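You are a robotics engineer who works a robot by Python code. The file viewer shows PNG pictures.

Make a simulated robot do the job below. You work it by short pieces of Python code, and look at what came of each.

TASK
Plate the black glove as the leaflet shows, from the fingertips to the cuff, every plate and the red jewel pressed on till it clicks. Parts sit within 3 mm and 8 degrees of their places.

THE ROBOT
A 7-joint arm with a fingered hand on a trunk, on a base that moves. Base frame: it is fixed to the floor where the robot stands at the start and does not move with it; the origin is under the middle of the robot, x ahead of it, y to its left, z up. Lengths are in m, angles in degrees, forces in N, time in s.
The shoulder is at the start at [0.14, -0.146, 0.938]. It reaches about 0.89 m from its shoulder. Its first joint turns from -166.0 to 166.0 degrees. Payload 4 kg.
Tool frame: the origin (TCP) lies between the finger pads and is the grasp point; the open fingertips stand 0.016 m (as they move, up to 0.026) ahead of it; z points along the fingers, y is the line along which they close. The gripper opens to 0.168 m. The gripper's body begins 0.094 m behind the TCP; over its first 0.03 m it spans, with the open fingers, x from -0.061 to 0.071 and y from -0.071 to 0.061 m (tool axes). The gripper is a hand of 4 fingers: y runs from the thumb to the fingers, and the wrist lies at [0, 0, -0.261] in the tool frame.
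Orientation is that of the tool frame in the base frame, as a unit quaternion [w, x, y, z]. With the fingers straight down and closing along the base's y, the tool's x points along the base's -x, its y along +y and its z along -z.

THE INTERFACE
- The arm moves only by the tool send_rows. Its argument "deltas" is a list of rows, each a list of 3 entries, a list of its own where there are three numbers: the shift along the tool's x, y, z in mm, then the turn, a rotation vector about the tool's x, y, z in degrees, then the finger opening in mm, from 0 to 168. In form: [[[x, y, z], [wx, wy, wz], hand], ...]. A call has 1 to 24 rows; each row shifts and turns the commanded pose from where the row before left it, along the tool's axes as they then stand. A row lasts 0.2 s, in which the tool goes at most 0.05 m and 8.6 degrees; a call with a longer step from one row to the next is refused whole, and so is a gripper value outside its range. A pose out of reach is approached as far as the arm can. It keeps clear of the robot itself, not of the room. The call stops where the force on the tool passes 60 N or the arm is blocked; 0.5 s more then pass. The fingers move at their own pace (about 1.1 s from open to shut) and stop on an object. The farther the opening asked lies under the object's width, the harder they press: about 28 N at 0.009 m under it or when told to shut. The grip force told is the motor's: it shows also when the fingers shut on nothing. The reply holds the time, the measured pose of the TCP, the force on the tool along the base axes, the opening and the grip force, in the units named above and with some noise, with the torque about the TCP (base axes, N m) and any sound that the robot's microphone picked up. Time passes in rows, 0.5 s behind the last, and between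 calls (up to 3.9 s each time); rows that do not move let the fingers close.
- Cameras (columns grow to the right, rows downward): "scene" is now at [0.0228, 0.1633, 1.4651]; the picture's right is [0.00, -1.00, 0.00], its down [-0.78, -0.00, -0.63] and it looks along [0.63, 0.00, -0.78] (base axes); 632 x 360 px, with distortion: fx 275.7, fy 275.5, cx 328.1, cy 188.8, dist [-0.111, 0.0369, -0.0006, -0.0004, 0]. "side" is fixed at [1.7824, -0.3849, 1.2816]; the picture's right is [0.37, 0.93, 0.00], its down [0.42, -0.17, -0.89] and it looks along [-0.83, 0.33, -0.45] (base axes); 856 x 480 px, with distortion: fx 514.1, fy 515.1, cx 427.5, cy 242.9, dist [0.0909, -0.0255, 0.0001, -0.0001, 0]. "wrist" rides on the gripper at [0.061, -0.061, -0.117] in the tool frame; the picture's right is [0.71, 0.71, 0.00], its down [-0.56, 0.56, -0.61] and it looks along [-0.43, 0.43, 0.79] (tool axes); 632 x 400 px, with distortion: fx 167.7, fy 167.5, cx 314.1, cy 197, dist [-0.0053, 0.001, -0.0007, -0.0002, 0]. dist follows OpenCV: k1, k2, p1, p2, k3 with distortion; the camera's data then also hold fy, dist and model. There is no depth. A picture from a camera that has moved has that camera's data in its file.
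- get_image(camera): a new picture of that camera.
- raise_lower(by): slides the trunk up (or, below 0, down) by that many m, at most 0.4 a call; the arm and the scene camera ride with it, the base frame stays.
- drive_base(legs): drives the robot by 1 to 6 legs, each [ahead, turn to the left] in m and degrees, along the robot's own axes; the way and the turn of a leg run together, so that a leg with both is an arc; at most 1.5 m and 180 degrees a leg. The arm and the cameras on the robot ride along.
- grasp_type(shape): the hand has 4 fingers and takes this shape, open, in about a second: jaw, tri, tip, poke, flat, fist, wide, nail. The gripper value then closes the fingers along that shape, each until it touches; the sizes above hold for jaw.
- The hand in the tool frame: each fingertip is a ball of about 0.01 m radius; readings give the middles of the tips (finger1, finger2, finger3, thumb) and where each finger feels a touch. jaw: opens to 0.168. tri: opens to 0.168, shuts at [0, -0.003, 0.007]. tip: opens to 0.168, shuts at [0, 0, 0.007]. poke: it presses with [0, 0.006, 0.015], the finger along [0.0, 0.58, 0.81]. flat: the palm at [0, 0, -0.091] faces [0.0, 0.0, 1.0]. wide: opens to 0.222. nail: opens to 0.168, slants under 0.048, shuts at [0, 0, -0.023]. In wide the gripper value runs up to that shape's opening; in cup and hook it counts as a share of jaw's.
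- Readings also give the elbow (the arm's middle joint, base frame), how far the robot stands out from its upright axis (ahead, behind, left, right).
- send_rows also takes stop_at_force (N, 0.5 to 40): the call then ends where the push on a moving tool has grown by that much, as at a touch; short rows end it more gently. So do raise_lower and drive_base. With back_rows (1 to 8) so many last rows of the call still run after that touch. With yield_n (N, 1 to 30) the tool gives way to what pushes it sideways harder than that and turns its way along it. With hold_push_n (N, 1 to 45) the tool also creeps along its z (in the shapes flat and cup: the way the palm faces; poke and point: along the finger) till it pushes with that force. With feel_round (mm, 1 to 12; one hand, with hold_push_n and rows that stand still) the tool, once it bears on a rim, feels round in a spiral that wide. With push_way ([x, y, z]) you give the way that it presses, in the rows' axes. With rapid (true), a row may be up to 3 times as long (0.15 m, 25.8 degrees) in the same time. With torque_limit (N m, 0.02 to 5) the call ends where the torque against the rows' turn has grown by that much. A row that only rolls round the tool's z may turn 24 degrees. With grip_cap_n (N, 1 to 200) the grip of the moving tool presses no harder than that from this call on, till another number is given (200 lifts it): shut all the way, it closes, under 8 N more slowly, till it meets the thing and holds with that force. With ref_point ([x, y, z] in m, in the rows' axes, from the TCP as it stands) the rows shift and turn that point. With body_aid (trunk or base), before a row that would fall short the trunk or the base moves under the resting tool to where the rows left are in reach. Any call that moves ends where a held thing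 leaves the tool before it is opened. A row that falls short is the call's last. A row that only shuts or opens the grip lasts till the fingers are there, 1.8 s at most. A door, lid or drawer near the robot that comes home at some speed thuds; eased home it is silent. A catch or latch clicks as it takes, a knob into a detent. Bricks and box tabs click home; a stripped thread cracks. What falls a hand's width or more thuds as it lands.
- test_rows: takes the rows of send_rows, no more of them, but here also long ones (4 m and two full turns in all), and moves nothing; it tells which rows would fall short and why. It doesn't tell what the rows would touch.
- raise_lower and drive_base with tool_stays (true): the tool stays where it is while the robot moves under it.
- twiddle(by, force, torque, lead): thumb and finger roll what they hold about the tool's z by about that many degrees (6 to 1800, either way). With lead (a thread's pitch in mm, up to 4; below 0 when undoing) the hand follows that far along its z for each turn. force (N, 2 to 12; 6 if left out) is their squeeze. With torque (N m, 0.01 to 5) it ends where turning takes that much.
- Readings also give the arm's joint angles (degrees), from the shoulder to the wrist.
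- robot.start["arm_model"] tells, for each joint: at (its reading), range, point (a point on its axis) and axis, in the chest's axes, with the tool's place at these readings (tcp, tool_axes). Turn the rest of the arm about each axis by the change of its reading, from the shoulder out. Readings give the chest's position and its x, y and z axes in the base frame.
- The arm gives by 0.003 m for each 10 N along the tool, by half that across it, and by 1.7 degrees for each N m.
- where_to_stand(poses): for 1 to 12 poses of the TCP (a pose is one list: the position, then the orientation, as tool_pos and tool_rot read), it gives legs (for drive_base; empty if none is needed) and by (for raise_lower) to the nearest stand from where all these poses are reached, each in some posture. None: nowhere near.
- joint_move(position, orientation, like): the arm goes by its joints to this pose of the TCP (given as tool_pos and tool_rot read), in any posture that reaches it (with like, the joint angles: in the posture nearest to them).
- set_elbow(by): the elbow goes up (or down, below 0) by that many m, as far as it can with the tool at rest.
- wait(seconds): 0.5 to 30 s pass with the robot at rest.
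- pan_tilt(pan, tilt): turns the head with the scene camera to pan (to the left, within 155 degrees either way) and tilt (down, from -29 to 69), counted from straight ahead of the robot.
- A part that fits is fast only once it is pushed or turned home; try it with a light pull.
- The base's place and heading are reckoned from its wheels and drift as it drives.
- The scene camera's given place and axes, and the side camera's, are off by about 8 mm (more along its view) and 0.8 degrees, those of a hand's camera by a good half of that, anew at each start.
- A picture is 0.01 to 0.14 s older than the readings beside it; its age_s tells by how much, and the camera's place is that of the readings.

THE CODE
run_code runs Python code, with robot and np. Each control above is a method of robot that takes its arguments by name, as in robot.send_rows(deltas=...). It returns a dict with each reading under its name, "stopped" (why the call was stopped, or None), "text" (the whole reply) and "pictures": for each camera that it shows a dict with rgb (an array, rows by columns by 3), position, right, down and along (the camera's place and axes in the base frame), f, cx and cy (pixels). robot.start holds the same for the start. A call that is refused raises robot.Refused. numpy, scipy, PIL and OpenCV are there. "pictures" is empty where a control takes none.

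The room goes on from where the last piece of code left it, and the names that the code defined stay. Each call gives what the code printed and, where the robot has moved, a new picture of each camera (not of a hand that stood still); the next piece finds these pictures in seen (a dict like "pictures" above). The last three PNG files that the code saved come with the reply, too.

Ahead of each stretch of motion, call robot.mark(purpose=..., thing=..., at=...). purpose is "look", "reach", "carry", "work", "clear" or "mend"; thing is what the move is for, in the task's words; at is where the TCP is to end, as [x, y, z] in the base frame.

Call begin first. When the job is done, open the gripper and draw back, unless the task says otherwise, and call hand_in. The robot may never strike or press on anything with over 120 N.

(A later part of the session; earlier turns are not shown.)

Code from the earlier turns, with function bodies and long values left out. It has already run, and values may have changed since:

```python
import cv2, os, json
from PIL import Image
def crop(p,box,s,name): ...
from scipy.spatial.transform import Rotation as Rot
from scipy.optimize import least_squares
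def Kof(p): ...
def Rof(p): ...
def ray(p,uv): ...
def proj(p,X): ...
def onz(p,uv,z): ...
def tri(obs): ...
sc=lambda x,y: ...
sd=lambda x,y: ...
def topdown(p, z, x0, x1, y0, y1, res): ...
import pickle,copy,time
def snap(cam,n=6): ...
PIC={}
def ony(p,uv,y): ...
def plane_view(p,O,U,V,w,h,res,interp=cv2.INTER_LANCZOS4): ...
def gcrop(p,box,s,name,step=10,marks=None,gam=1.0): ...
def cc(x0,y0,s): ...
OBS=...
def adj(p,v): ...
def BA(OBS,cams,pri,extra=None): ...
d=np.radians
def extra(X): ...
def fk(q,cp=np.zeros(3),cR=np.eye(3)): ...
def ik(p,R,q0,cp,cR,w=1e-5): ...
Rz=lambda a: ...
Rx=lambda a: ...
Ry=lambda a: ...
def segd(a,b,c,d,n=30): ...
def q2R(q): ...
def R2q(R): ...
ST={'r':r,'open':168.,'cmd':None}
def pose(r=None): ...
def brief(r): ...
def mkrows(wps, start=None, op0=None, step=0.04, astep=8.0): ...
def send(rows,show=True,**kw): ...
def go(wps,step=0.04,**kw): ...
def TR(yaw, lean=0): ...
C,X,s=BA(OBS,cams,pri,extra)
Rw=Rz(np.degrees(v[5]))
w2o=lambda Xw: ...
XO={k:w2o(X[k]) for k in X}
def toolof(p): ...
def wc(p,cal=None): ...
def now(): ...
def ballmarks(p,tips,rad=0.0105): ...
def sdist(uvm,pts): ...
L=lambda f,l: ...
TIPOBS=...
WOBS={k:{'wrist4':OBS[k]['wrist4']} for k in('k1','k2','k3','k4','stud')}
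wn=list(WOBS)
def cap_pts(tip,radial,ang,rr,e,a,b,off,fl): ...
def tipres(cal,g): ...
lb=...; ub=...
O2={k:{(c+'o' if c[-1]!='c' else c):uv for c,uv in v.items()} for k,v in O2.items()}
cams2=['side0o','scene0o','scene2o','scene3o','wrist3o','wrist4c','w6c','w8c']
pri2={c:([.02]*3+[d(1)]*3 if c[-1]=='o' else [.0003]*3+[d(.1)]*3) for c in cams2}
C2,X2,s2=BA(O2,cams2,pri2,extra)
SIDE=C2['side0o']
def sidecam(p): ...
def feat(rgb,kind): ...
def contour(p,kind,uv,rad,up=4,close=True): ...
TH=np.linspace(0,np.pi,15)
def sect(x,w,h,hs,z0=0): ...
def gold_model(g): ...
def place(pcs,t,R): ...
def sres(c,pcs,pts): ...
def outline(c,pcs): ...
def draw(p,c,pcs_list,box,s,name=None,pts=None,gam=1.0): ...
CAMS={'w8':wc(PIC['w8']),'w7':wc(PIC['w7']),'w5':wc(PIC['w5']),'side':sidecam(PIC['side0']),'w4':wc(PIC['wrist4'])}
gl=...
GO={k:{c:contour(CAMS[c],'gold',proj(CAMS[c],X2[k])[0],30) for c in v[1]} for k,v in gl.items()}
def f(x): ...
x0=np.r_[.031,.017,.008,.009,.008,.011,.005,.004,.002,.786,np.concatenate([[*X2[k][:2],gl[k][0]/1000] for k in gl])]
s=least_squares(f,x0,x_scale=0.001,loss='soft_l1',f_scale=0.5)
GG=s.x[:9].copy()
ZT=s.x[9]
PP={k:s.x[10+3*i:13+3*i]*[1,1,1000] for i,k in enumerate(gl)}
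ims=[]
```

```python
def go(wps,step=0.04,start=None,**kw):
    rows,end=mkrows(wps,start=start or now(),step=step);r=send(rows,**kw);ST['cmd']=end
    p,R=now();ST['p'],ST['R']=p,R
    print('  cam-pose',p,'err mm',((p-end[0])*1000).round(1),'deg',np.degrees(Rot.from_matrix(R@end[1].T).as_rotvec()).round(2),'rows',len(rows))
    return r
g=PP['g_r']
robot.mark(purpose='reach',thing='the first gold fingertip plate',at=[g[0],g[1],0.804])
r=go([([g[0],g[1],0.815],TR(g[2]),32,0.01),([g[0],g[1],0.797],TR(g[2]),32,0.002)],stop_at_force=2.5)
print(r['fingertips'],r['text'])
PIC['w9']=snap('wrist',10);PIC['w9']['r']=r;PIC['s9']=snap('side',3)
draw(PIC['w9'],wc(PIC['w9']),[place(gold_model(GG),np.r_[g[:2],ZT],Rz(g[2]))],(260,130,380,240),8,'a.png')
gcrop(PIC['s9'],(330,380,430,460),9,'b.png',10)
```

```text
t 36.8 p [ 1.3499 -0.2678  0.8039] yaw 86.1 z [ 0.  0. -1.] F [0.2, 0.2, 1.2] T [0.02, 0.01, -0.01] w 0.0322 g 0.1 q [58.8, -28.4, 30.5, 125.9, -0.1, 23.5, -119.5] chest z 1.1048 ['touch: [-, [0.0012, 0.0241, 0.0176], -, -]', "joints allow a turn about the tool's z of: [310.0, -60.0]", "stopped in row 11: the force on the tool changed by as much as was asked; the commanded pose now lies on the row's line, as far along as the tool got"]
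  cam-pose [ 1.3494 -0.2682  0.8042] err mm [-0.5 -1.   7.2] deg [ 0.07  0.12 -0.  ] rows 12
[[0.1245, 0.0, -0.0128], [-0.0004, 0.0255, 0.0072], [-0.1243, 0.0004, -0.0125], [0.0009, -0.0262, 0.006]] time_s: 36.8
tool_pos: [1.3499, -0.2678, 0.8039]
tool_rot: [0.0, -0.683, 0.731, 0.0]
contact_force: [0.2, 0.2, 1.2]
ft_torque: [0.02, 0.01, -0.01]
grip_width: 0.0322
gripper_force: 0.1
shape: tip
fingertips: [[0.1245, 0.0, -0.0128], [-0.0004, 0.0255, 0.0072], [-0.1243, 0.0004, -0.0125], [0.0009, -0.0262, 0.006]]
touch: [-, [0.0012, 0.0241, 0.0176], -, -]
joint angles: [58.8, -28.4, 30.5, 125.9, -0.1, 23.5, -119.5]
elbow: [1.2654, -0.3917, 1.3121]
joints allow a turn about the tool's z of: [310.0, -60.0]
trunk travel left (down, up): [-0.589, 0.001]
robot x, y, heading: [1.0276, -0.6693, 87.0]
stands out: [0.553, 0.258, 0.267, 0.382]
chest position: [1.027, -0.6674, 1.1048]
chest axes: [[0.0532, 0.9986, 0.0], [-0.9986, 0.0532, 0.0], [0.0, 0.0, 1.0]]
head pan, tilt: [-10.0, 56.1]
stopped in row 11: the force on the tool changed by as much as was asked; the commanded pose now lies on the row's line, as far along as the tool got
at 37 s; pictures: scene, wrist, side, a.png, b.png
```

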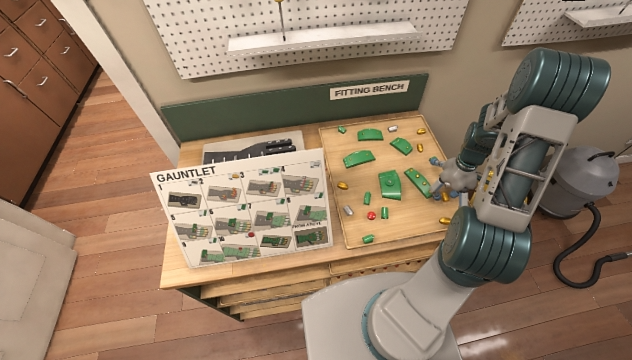

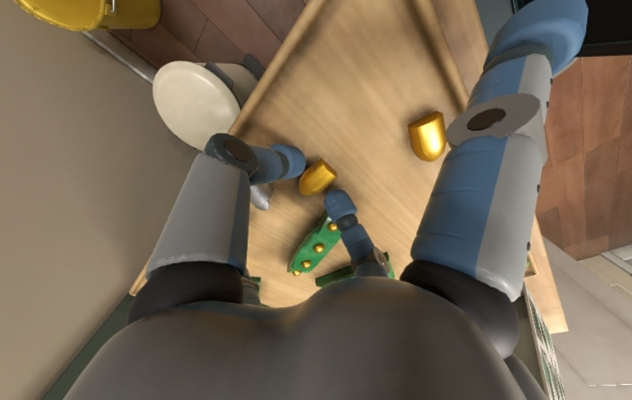

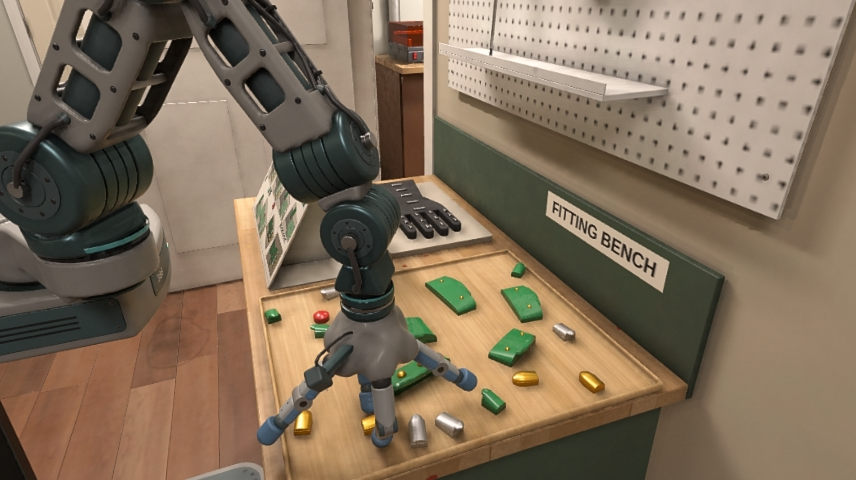

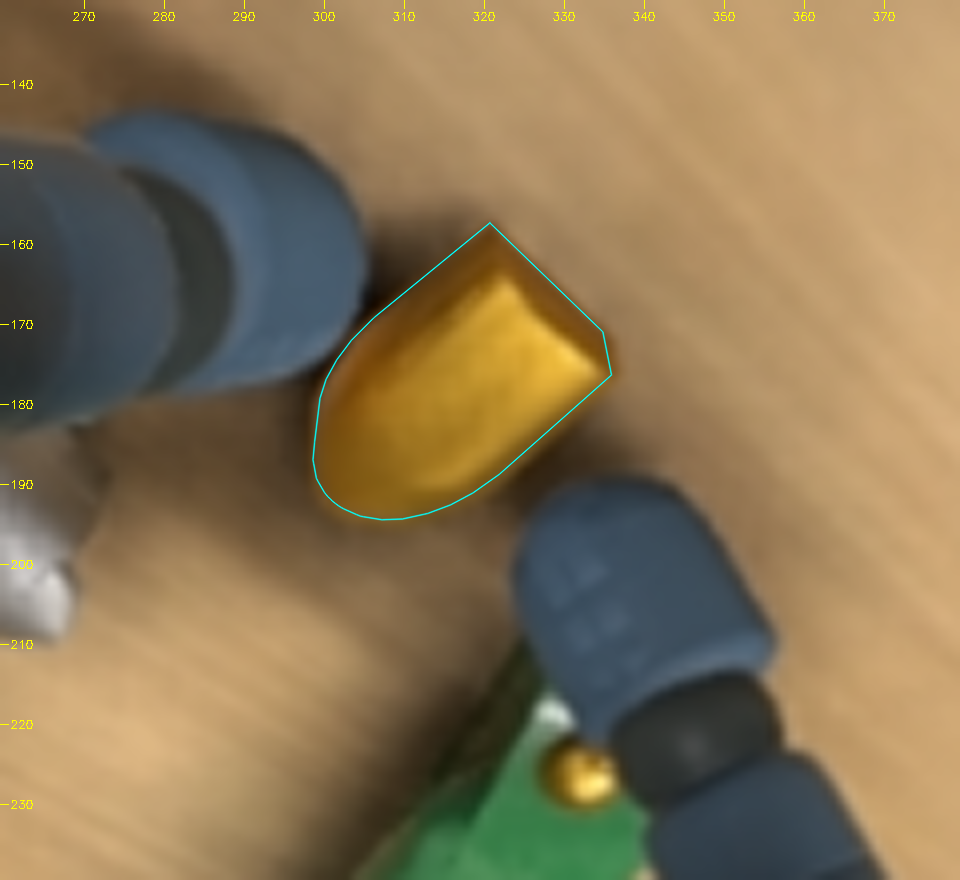

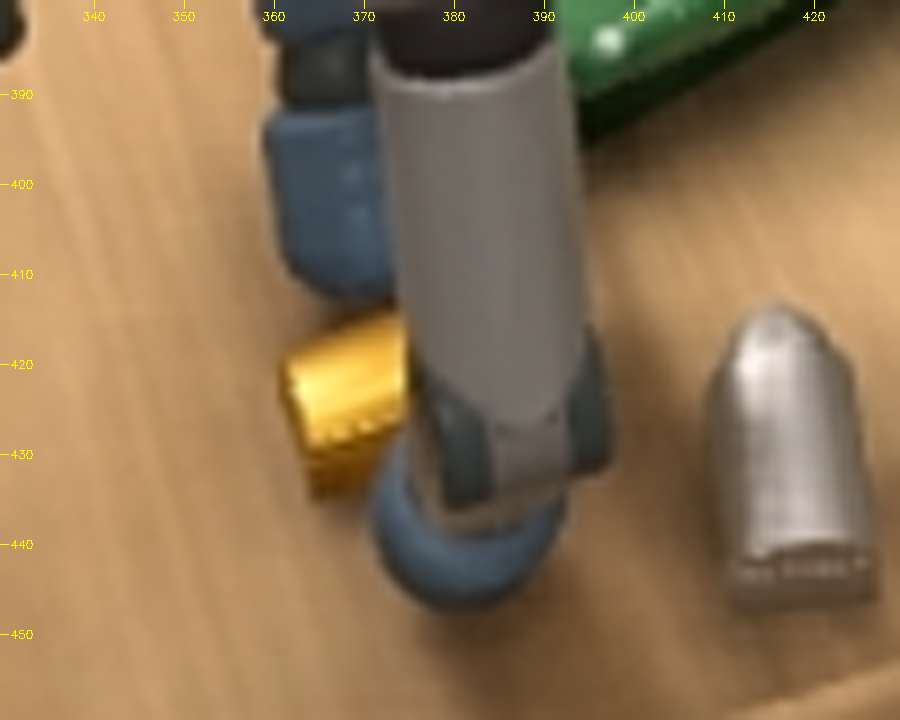

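```python
r=send([[[0,0,-0.4],[0,0,0],32],[[0,0,0],[0,0,0],0]],grip_cap_n=8)
print(r['fingertips'],r.get('touch'))
PIC['w10']=snap('wrist',10);PIC['w10']['r']=r
robot.mark(purpose='carry',thing='the first gold fingertip plate',at=[0.885,0.07,0.836])
r=send([[[0,0,-5],[0,0,0],0],[[0,0,-10],[0,0,0],0],[[0,0,-15],[0,0,0],0]])
print(r['fingertips'],r.get('touch'))
PIC['w11']=snap('wrist',10);PIC['w11']['r']=r;PIC['s11']=snap('side',3)
t0,R0=toolof(PIC['w10']);t1,R1=toolof(PIC['w11']);print(t0,t1)
pc=place(gold_model(GG),np.r_[g[:2],ZT],Rz(g[2]))
a=draw(PIC['w10'],wc(PIC['w10']),[pc],(280,140,360,220),9)
b=draw(PIC['w11'],wc(PIC['w11']),[[(q-t0)@R0@R1.T+t1 for q in pc]],(280,140,360,220),9)
Image.fromarray(np.hstack([a,b])).save('a.png')
gcrop(PIC['s11'],(330,360,430,450),9,'b.png',10)
```

```text
t 38.5 p [ 1.3499 -0.2667  0.8024] yaw 86.1 z [ 0.001  0.001 -1.   ] F [0.0, 0.0, -0.3] T [0.03, -0.01, 0.01] w 0.0187 g 8.2 q [58.7, -28.4, 30.7, 125.7, -0.1, 23.6, -119.4] chest z 1.1048 ['touch: [-, [0.0005, 0.0087, 0.0078], -, [-0.0004, -0.0111, 0.0081]]', "joints allow a turn about the tool's z of: [310.0, -60.0]"]
[[0.1157, -0.0005, -0.0052], [-0.0005, 0.0163, 0.0063], [-0.114, 0.0006, -0.0045], [0.0002, -0.0176, 0.0056]] [None, [0.0005, 0.0087, 0.0078], None, [-0.0004, -0.0111, 0.0081]]
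t 39.6 p [ 1.3486 -0.2667  0.8337] yaw 86.1 z [ 0.001  0.001 -1.   ] F [0.7, 0.2, 0.3] T [0.0, 0.01, 0.0] w 0.0175 g 7.6 q [58.7, -28.5, 24.8, 126.5, -0.1, 28.6, -119.3] chest z 1.1048 ['touch: [-, [0.0004, 0.0092, 0.0082], -, [0.0002, -0.0116, 0.0077]]', "joints allow a turn about the tool's z of: [310.0, -60.0]"]
[[0.0995, -0.0006, 0.0049], [-0.0005, 0.0163, 0.0063], [-0.1038, -0.0006, 0.0021], [0.0002, -0.0176, 0.0056]] [None, [0.0004, 0.0092, 0.0082], None, [0.0002, -0.0116, 0.0077]]
[ 1.3501 -0.2667  0.8039] [ 1.348  -0.2668  0.8326]
at 40 s; pictures: scene, wrist, side, a.png, b.png
```

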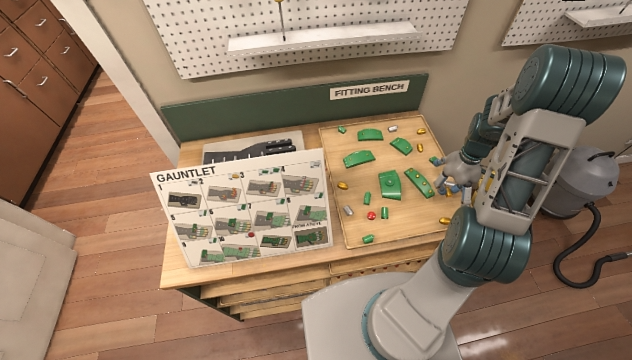

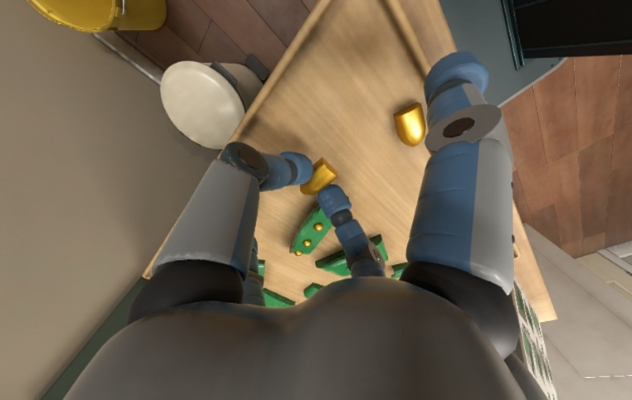

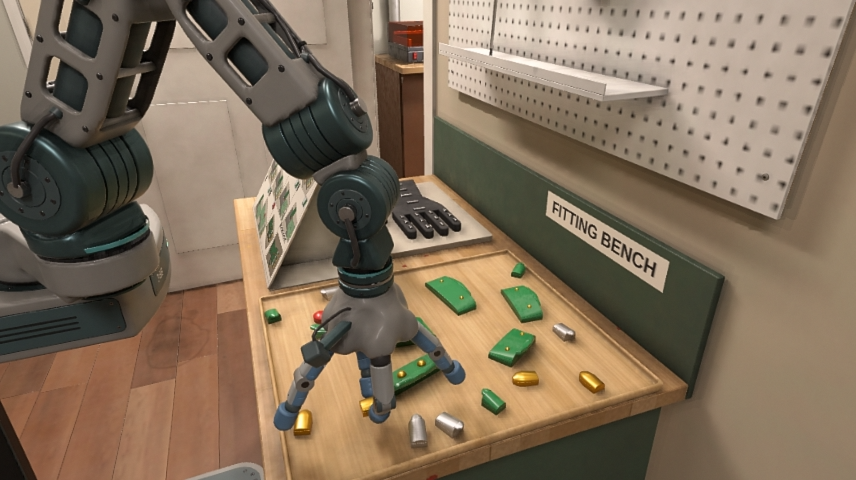

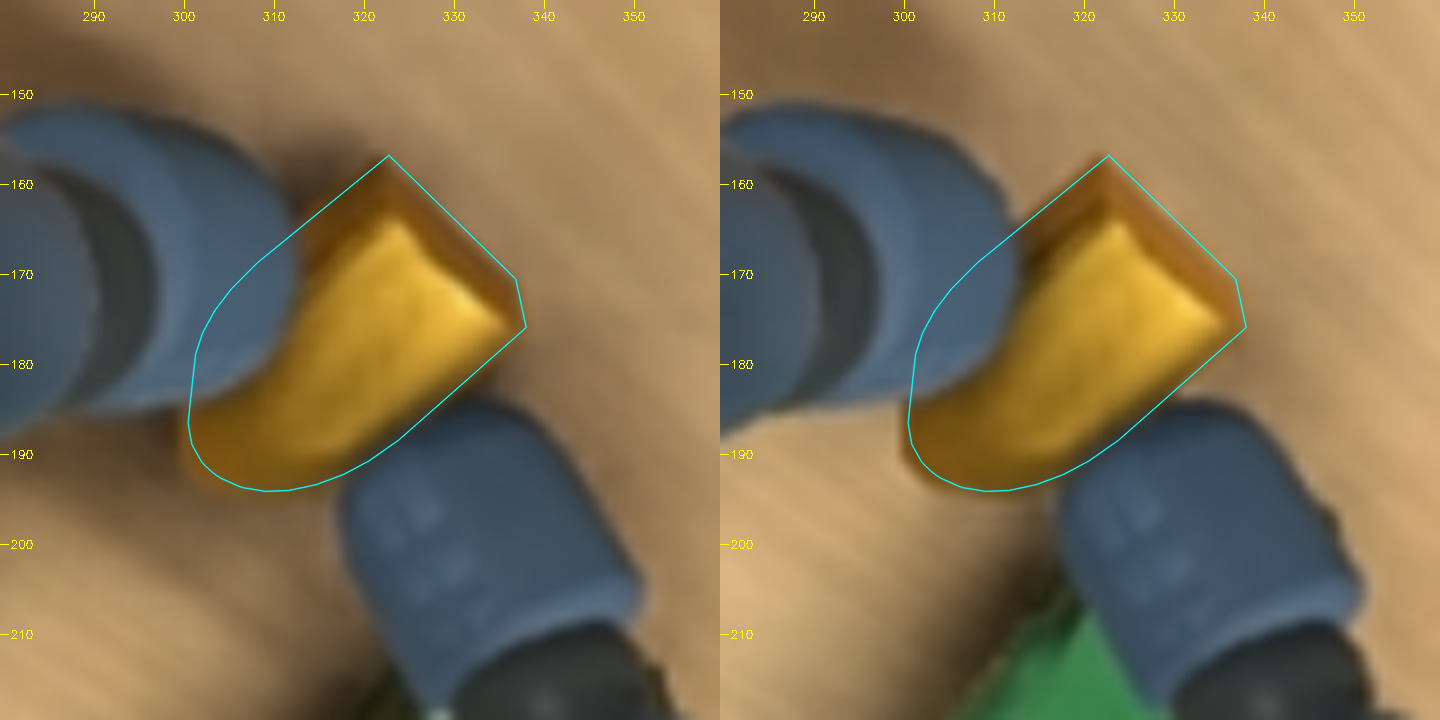

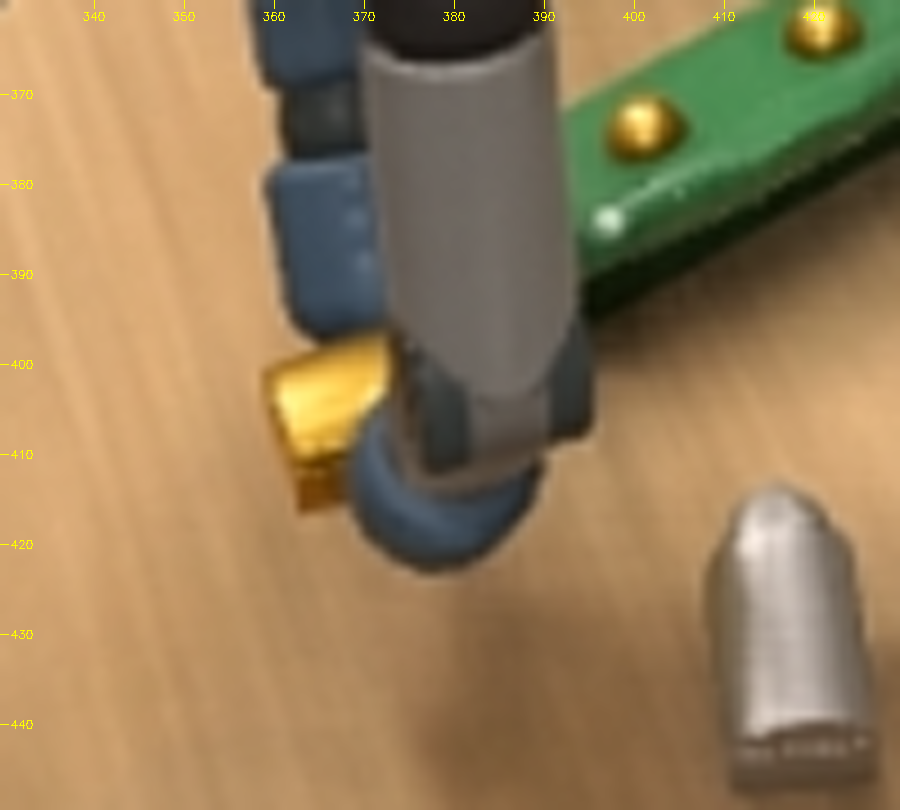

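```python
def tipsnow():
    r=robot.test_rows(deltas=[[[0,0,0],[0,0,0],ST['open']]]);T=np.array(r['fingertips at the last pose, as now bent (base frame)']);p,R=now()
    return (T-p)@R
print(tipsnow());print(tipsnow())
p=snap('side',2);gcrop(p,(240,280,520,470),4,'a.png',20)
```

```text
[[ 0.1013 -0.0009  0.0025]
 [ 0.0012  0.0149  0.0046]
 [-0.1031  0.      0.0008]
 [ 0.001  -0.0171  0.0046]]
[[ 0.1013 -0.0009  0.0025]
 [ 0.0012  0.0149  0.0046]
 [-0.1031  0.      0.0008]
 [ 0.001  -0.0171  0.0046]]
at 40 s; pictures: scene, wrist, side, a.png
```

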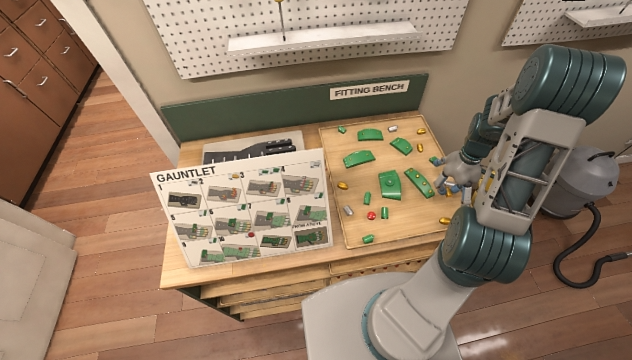

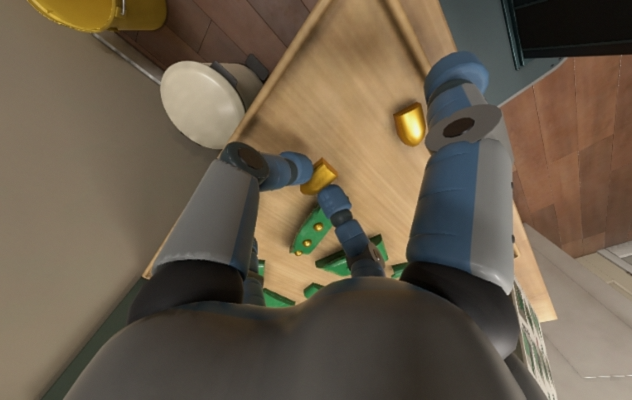

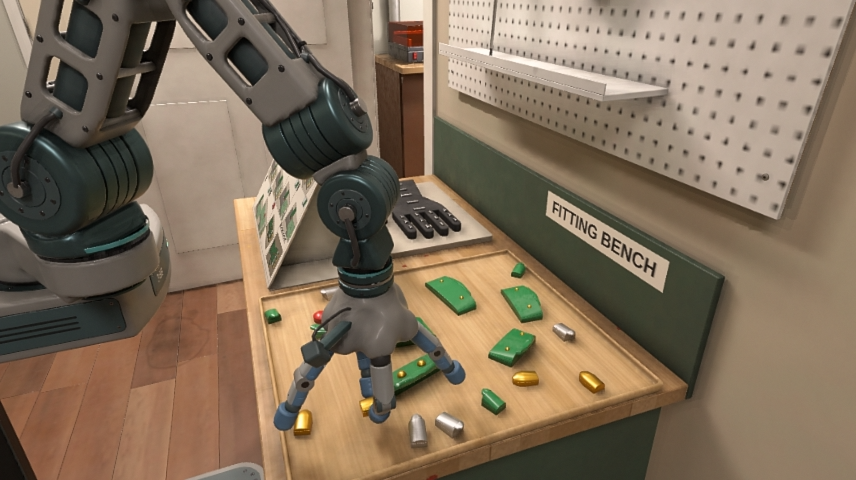

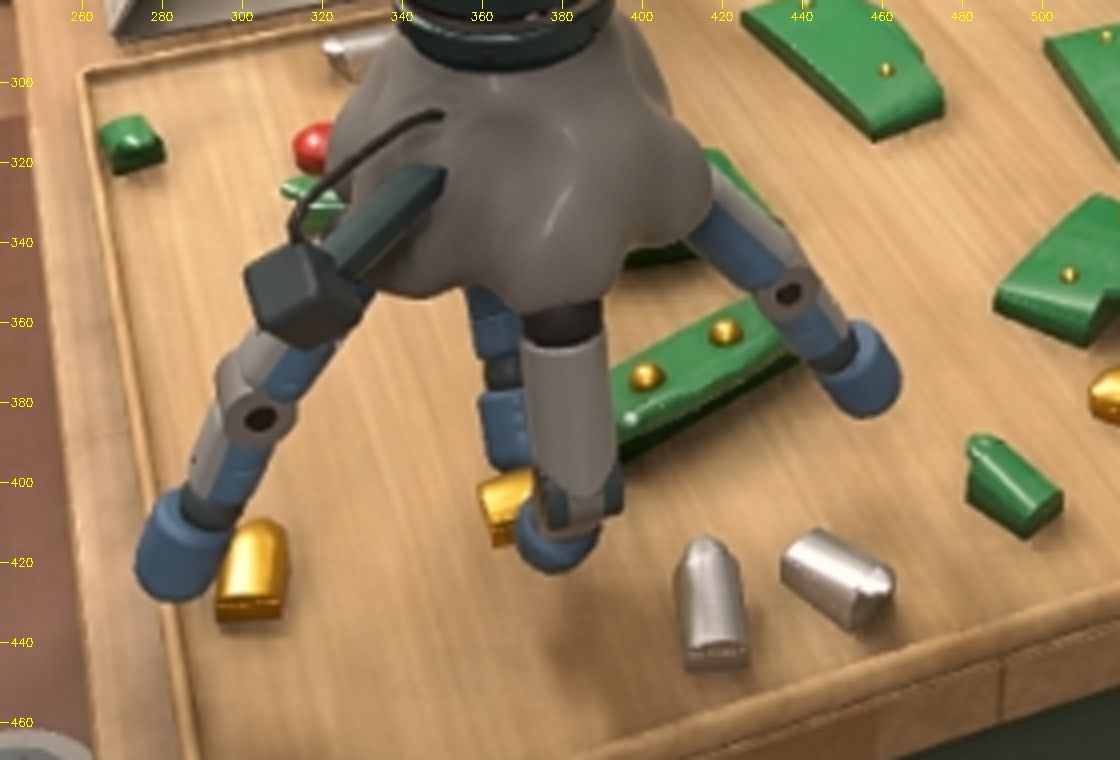

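```python
r=send([[[0,0,-8],[0,0,0],12],[[0,0,-8],[0,0,0],12]])
print(r['fingertips'],r.get('touch'));print(tipsnow())
p=snap('side',2)
t,R=now();tf,Rf,pts,axs=fk(np.array(r['joint angles']),np.array(r['chest position']),np.array(r['chest axes']).T)
def cyl(c,a,rad,hl):
    u=np.cross(a,[0.3,0.5,0.8]);u/=np.linalg.norm(u);v=np.cross(a,u);th=np.linspace(0,6.283,40)
    ring=rad*(np.cos(th)[:,None]*u+np.sin(th)[:,None]*v);return np.vstack([c+a*hl+ring,c-a*hl+ring])
sh=t-tf
draw(p,SIDE,[[cyl(pts[5]+sh,axs[5],0.036,0.036)],[cyl(pts[4]+sh,axs[4],0.04,0.04)]],(220,40,440,280),4,'a.png')
rows,_=mkrows([([1.25,-0.2,0.875],TR(65),12),([0.92,0.0,0.872],TR(-2.85),12)],start=now())
print(len(rows),robot.test_rows(deltas=rows)['text'])
```

```text
t 40.5 p [ 1.3478 -0.267   0.8501] yaw 86.1 z [ 0.001  0.001 -1.   ] F [0.6, 0.0, 0.9] T [0.01, 0.03, 0.04] w 0.0175 g 8.1 q [58.7, -28.4, 21.7, 126.5, -0.1, 31.8, -119.4] chest z 1.1048 ['touch: [-, [0.0001, 0.0088, 0.0081], -, [0.0004, -0.0112, 0.0079]]', "joints allow a turn about the tool's z of: [310.0, -60.0]"]
[[0.0981, 0.0005, 0.0046], [-0.0005, 0.0163, 0.0063], [-0.0992, 0.0, 0.0038], [0.0002, -0.0176, 0.0056]] [None, [0.0001, 0.0088, 0.0081], None, [0.0004, -0.0112, 0.0079]]
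[[ 0.0976  0.0007  0.0052]
 [-0.0006  0.0163  0.0064]
 [-0.0998  0.0009  0.0045]
 [-0.0007 -0.0158  0.0064]]
14 every row is in reach
fingertips at the last pose, as now bent (base frame): [[0.821, 0.006, 0.867], [0.92, 0.017, 0.866], [1.018, -0.004, 0.868], [0.918, -0.016, 0.866]]
at 40 s; pictures: scene, wrist, side, a.png
```

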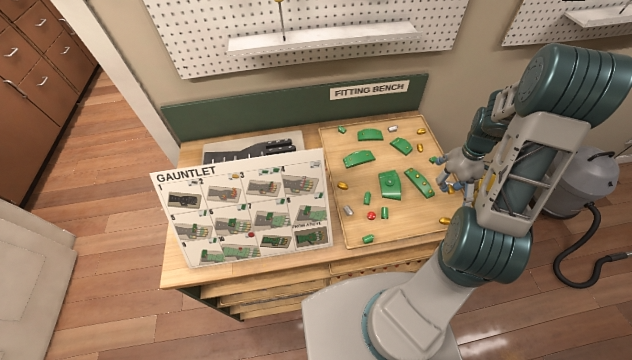

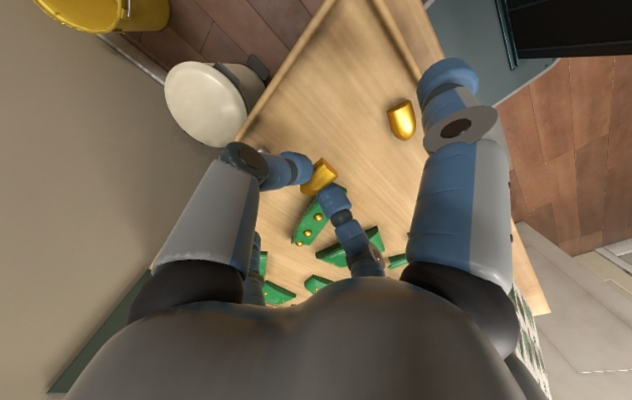

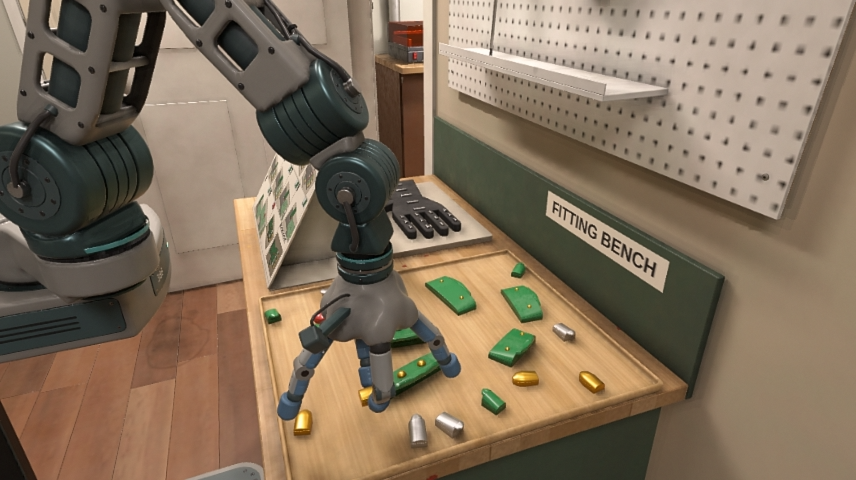

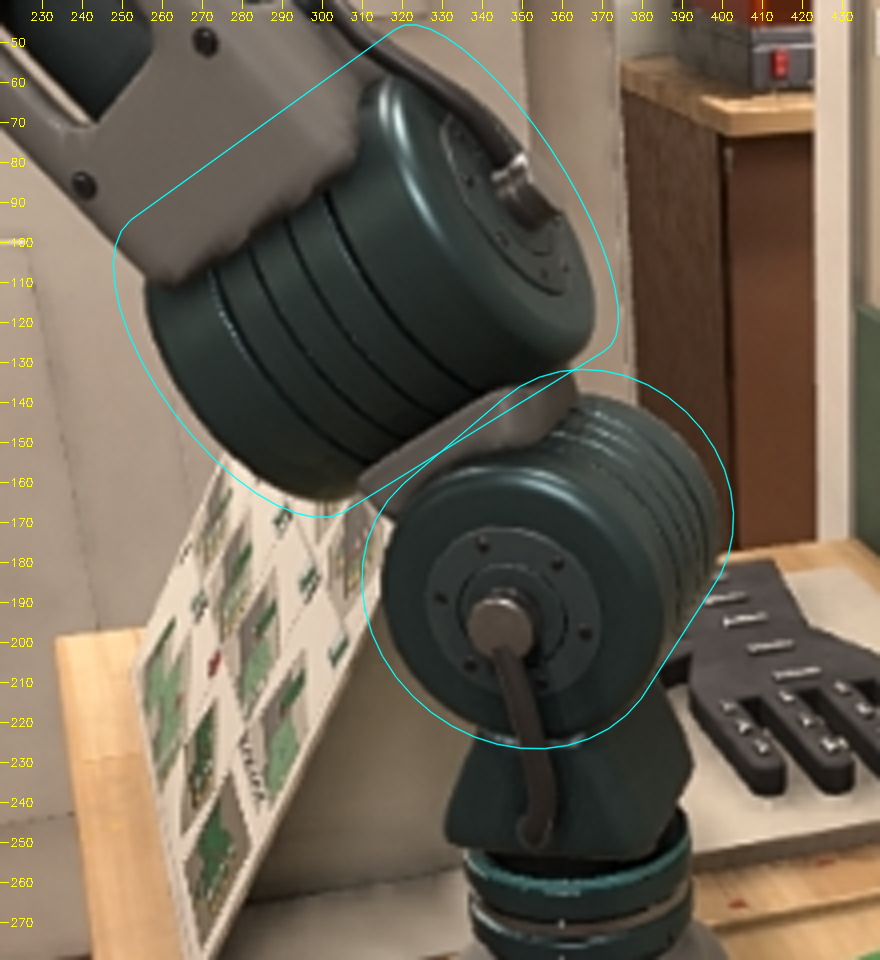

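```python
r=go([([1.25,-0.2,0.875],TR(65),12),([1.02,-0.05,0.875],TR(10),12)],grip_cap_n=200)
print(r['fingertips'],r.get('touch'));print(tipsnow())
PIC['w12']=snap('wrist',12);PIC['w12']['r']=r
gcrop(PIC['w12'],(220,40,480,290),5,'a.png',10)
```

```text
t 41.9 p [ 1.2658 -0.21    0.8702] yaw 69.2 z [ 0.006  0.002 -1.   ] F [-0.6, -1.0, -0.4] T [-0.02, -0.01, 0.03] w 0.0133 g 13.8 q [45.5, -27.9, 17.1, 127.5, 0.3, 35.2, -90.2] chest z 1.104 ["joints allow a turn about the tool's z of: [280.0, -90.0]", 'stopped in row 5: the held thing left the tool; the commanded pose is now the measured one']
  cam-pose [ 1.2653 -0.2098  0.8712] err mm [ 245.3 -159.8   -3.8] deg [-0.16 -0.39 59.21] rows 11
[[0.117, 0.0005, -0.0069], [0.0001, 0.0045, 0.0017], [-0.1174, -0.0005, -0.007], [-0.0006, -0.0103, 0.003]] None
[[ 0.1164 -0.0011 -0.0072]
 [-0.0005  0.0038  0.0012]
 [-0.1169 -0.0013 -0.0074]
 [-0.0008 -0.0111  0.0033]]
at 42 s; pictures: scene, wrist, side, a.png
```

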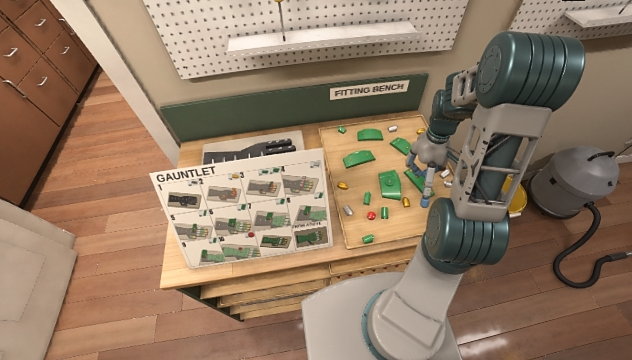

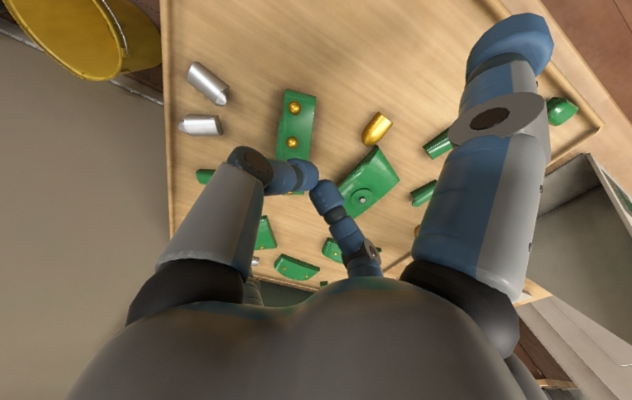

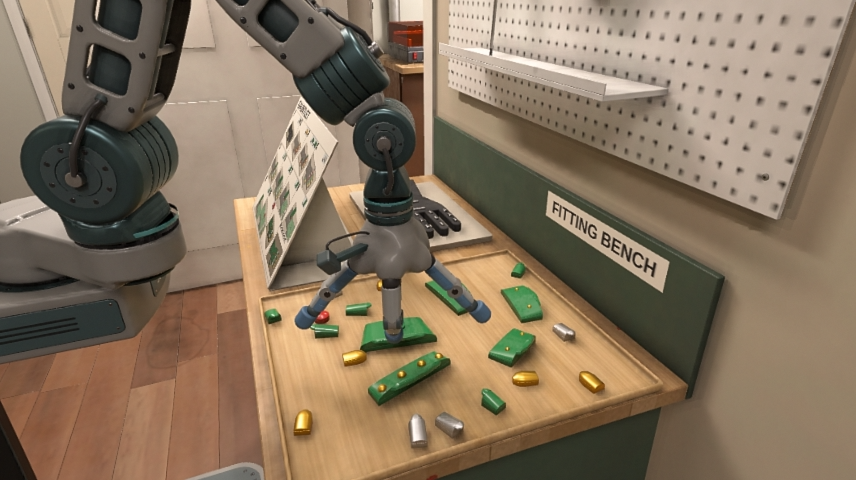

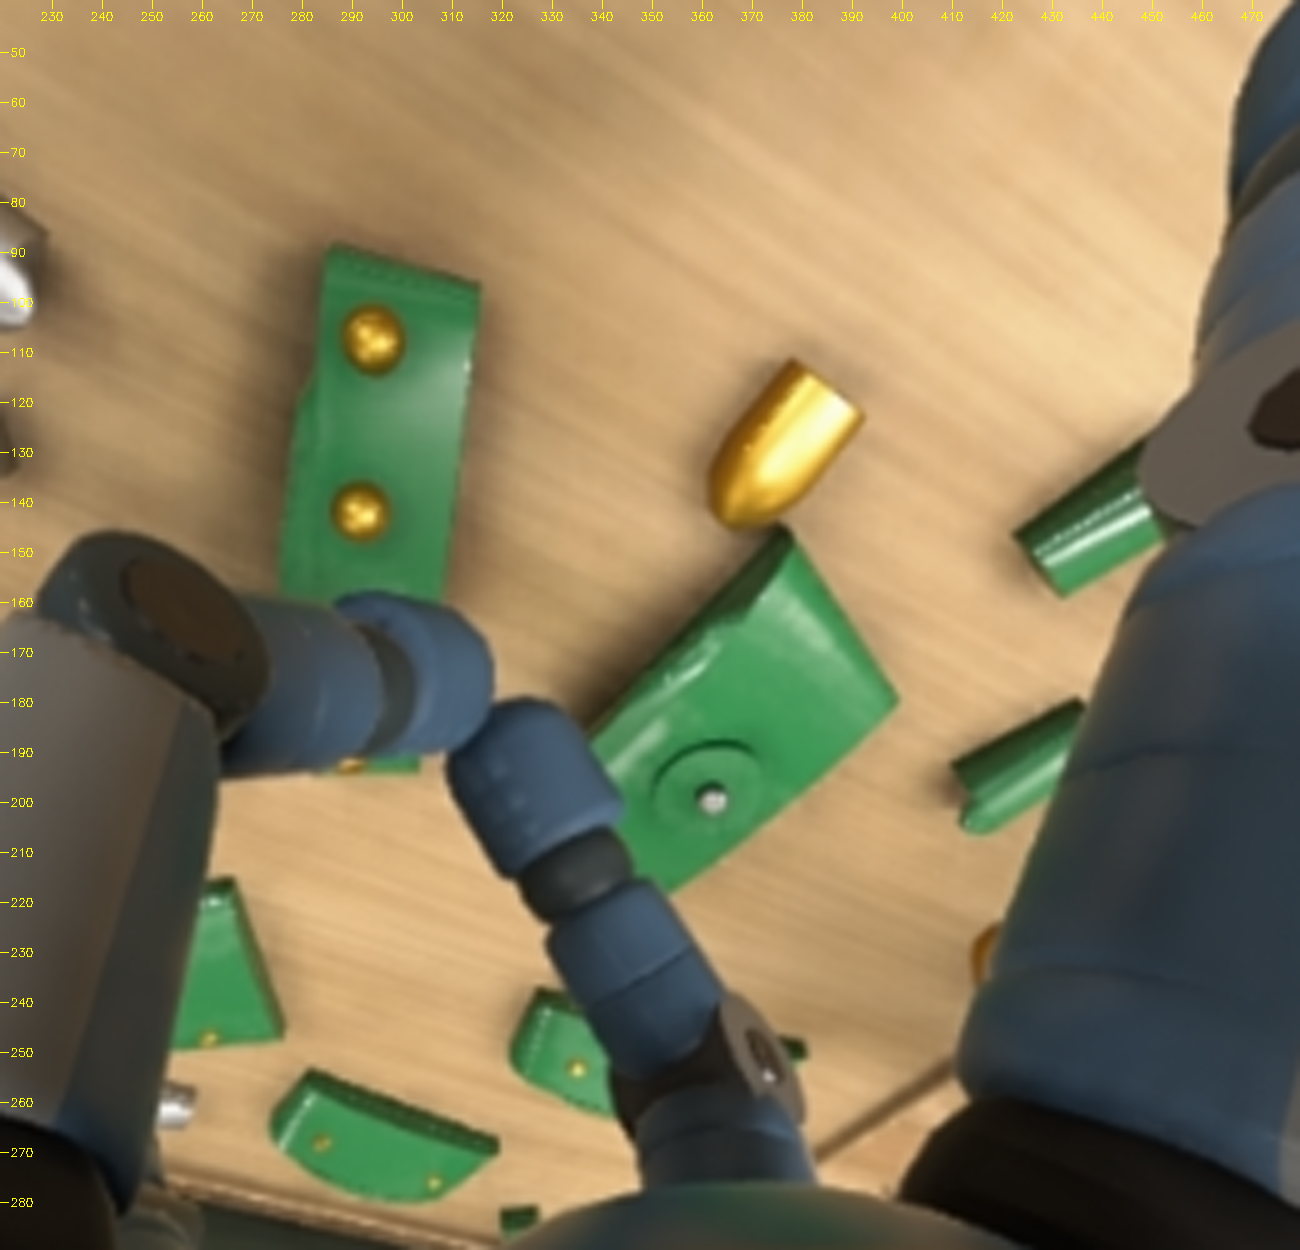

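```python
PIC['s12']=snap('side',4)
def fit_tray(model,kind,init,views,z=None,rad=34,maxd=2.5,fixz=True):
    z=ZT if z is None else z
    x=np.array([init[0],init[1],init[2]/1000.])
    pts=[contour(c,kind,proj(c,[x[0],x[1],z+0.006])[0],rad) for c in views]
    def f(x):
        pcs=place(model,np.r_[x[:2],z],Rz(x[2]*1000))
        return np.concatenate([sres(c,pcs,q) for c,q in zip(views,pts)])
    s=least_squares(f,x,x_scale=0.001,loss='soft_l1',f_scale=0.5)
    s=least_squares(f,s.x,x_scale=0.001,loss='cauchy',f_scale=0.5)
    g=s.x*[1,1,1000];ims=[]
    for c,q in zip(views,pts):
        u=proj(c,[g[0],g[1],z+0.006])[0].astype(int);h=rad-4
        u=np.clip(u,h,np.array(c['rgb'].shape[1::-1])-h)
        ims.append(draw(c,c,[place(model,np.r_[g[:2],z],Rz(g[2]))],(u[0]-h,u[1]-h,u[0]+h,u[1]+h),max(2,420//(2*h)),pts=q))
    print('fit',g,'med res',np.median(np.abs(s.fun)).round(2))
    return g,np.hstack(ims)
GM=gold_model(GG)
p0=onz(wc(PIC['w12']),(376,128),0.792)[0]
g,im=fit_tray(GM,'gold',[p0[0],p0[1],80],[wc(PIC['w12']),sidecam(PIC['s12'])])
Image.fromarray(im).save('a.png')
print(proj(wc(PIC['w12']),[X2[k] for k in('k3','k4','stud')]),'seen',cc(220,40,5)(360,511),cc(220,40,5)(373,340),cc(220,40,5)(712,800))
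```

```text
fit [ 1.2149 -0.2556 83.8872] med res 0.74
[[289.3947 140.0771]
 [291.6687 104.7468]
 [360.7132 198.1765]] seen (291.5, 141.7) (294.1, 107.5) (361.9, 199.5)
at 42 s; pictures: a.png
```

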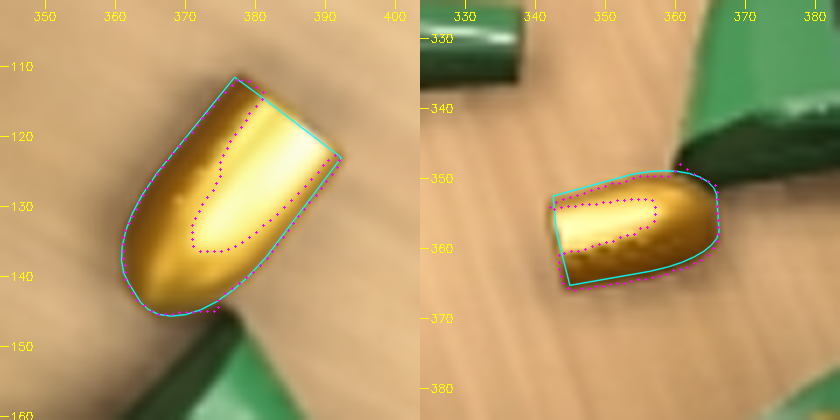

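```python
dif=np.abs(PIC['s12']['rgb'].astype(float)-PIC['side0']['rgb']).mean(2)
a=gcrop(np.dstack([np.clip(dif*5,0,255).astype(np.uint8)]*3),(250,240,650,470),3,'a.png',20)
def blob(p,uv,kind='gold',rad=7):
    x0,y0=int(uv[0]-rad),int(uv[1]-rad);im=p['rgb'][y0:y0+2*rad+2,x0:x0+2*rad+2].astype(float)
    w=im[...,0]-0.6*im[...,1]-0.0*im[...,2];w=np.clip((w-np.percentile(w,20))/(np.percentile(w,90)-np.percentile(w,20)+1e-6),0,1);w=np.clip((w-0.15)/0.3,0,1)
    yy,xx=np.mgrid[:im.shape[0],:im.shape[1]];return np.array([(w*xx).sum()/w.sum()+x0,(w*yy).sum()/w.sum()+y0])
for k in ('k2','k3','k4'):
    u=OBS[k]['side0'];print(k,blob(PIC['side0'],u,rad=4),blob(PIC['s12'],u,rad=4))
for k in ('w9','w10','w11'):
    print(k,proj(wc(PIC[k]),[X2['k3'],X2['k2']]).round(1).tolist(),[blob(PIC[k],u,rad=5).round(1).tolist() for u in proj(wc(PIC[k]),[X2['k3'],X2['k2']])])
print(toolof(PIC['w12'])[0],ST['r']['tool_pos'],ST['r']['chest position'],ST['r']['robot x, y, heading'])
```

```text
k2 [420.5215 362.1834] [420.4682 362.2191]
k3 [400.8497 373.4873] [400.688  373.2811]
k4 [381.1848 387.3486] [380.9697 387.2501]
w9 [[318.0, 247.3], [305.5, 263.0]] [[318.8, 248.3], [306.1, 263.9]]
w10 [[319.6, 247.3], [306.9, 263.1]] [[319.7, 248.3], [306.9, 264.0]]
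w11 [[317.4, 226.2], [306.2, 242.4]] [[318.2, 227.0], [306.8, 242.9]]
[ 1.2653 -0.2098  0.8712] [1.2658, -0.21, 0.8702] [1.0264, -0.6661, 1.104] [1.0276, -0.6694, 86.9]
at 42 s; pictures: a.png
```

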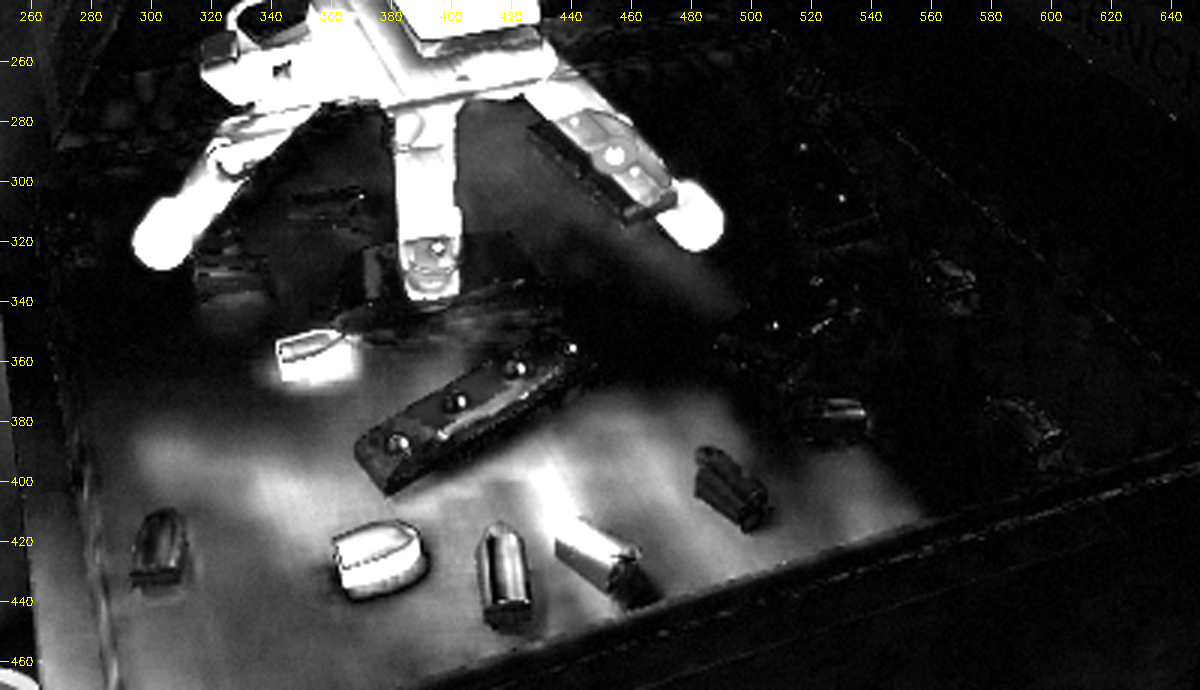

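```python
_contour=contour
def contour(p,kind,uv,rad,up=4,close=True):
    q=_contour(p,kind,uv,rad,up,close)
    if kind in('gold','red'):
        q=q[sdist(q,q)>-0.5]
    return q
g,im=fit_tray(GM,'gold',g,[wc(PIC['w12'])])
robot.mark(purpose='mend',thing='the fallen gold fingertip plate',at=[g[0],g[1],0.804])
r=go([([g[0],g[1]-0.001,0.828],TR(g[2]),30,0.015)])
print(r['fingertips'])
time.sleep(0.5)
PIC['w13']=snap('wrist',3);PIC['w13']=snap('wrist',10);PIC['w13']['r']=r;print(tipsnow())
g,im=fit_tray(GM,'gold',g,[wc(PIC['w13'])]);Image.fromarray(im).save('a.png')
gcrop(PIC['w13'],(220,90,440,290),5,'b.png',10)
```

```text
fit [ 1.2147 -0.2557 82.6349] med res 0.11
t 43.5 p [ 1.2163 -0.2555  0.8293] yaw 82.5 z [ 0.003 -0.    -1.   ] F [-0.2, 0.3, -0.3] T [-0.03, 0.02, 0.02] w 0.0302 g 0.0 q [45.5, -34.5, 17.3, 141.7, 0.1, 20.9, -96.7] chest z 1.1045 ["joints allow a turn about the tool's z of: [300.0, -80.0]"]
  cam-pose [ 1.2161 -0.2556  0.8294] err mm [1.4 1.2 1.4] deg [ 0.09 -0.09 -0.24] rows 6
[[0.1248, 0.0004, -0.0128], [-0.0002, 0.0232, 0.0068], [-0.1241, -0.0005, -0.0124], [-0.0002, -0.0248, 0.0075]]
[[ 0.1246  0.0006 -0.0118]
 [ 0.0006  0.0242  0.0084]
 [-0.1226  0.0003 -0.0104]
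 [ 0.0012 -0.0243  0.0085]]
fit [ 1.2147 -0.2557 83.308 ] med res 0.21
at 44 s; pictures: scene, wrist, side, a.png, b.png
```

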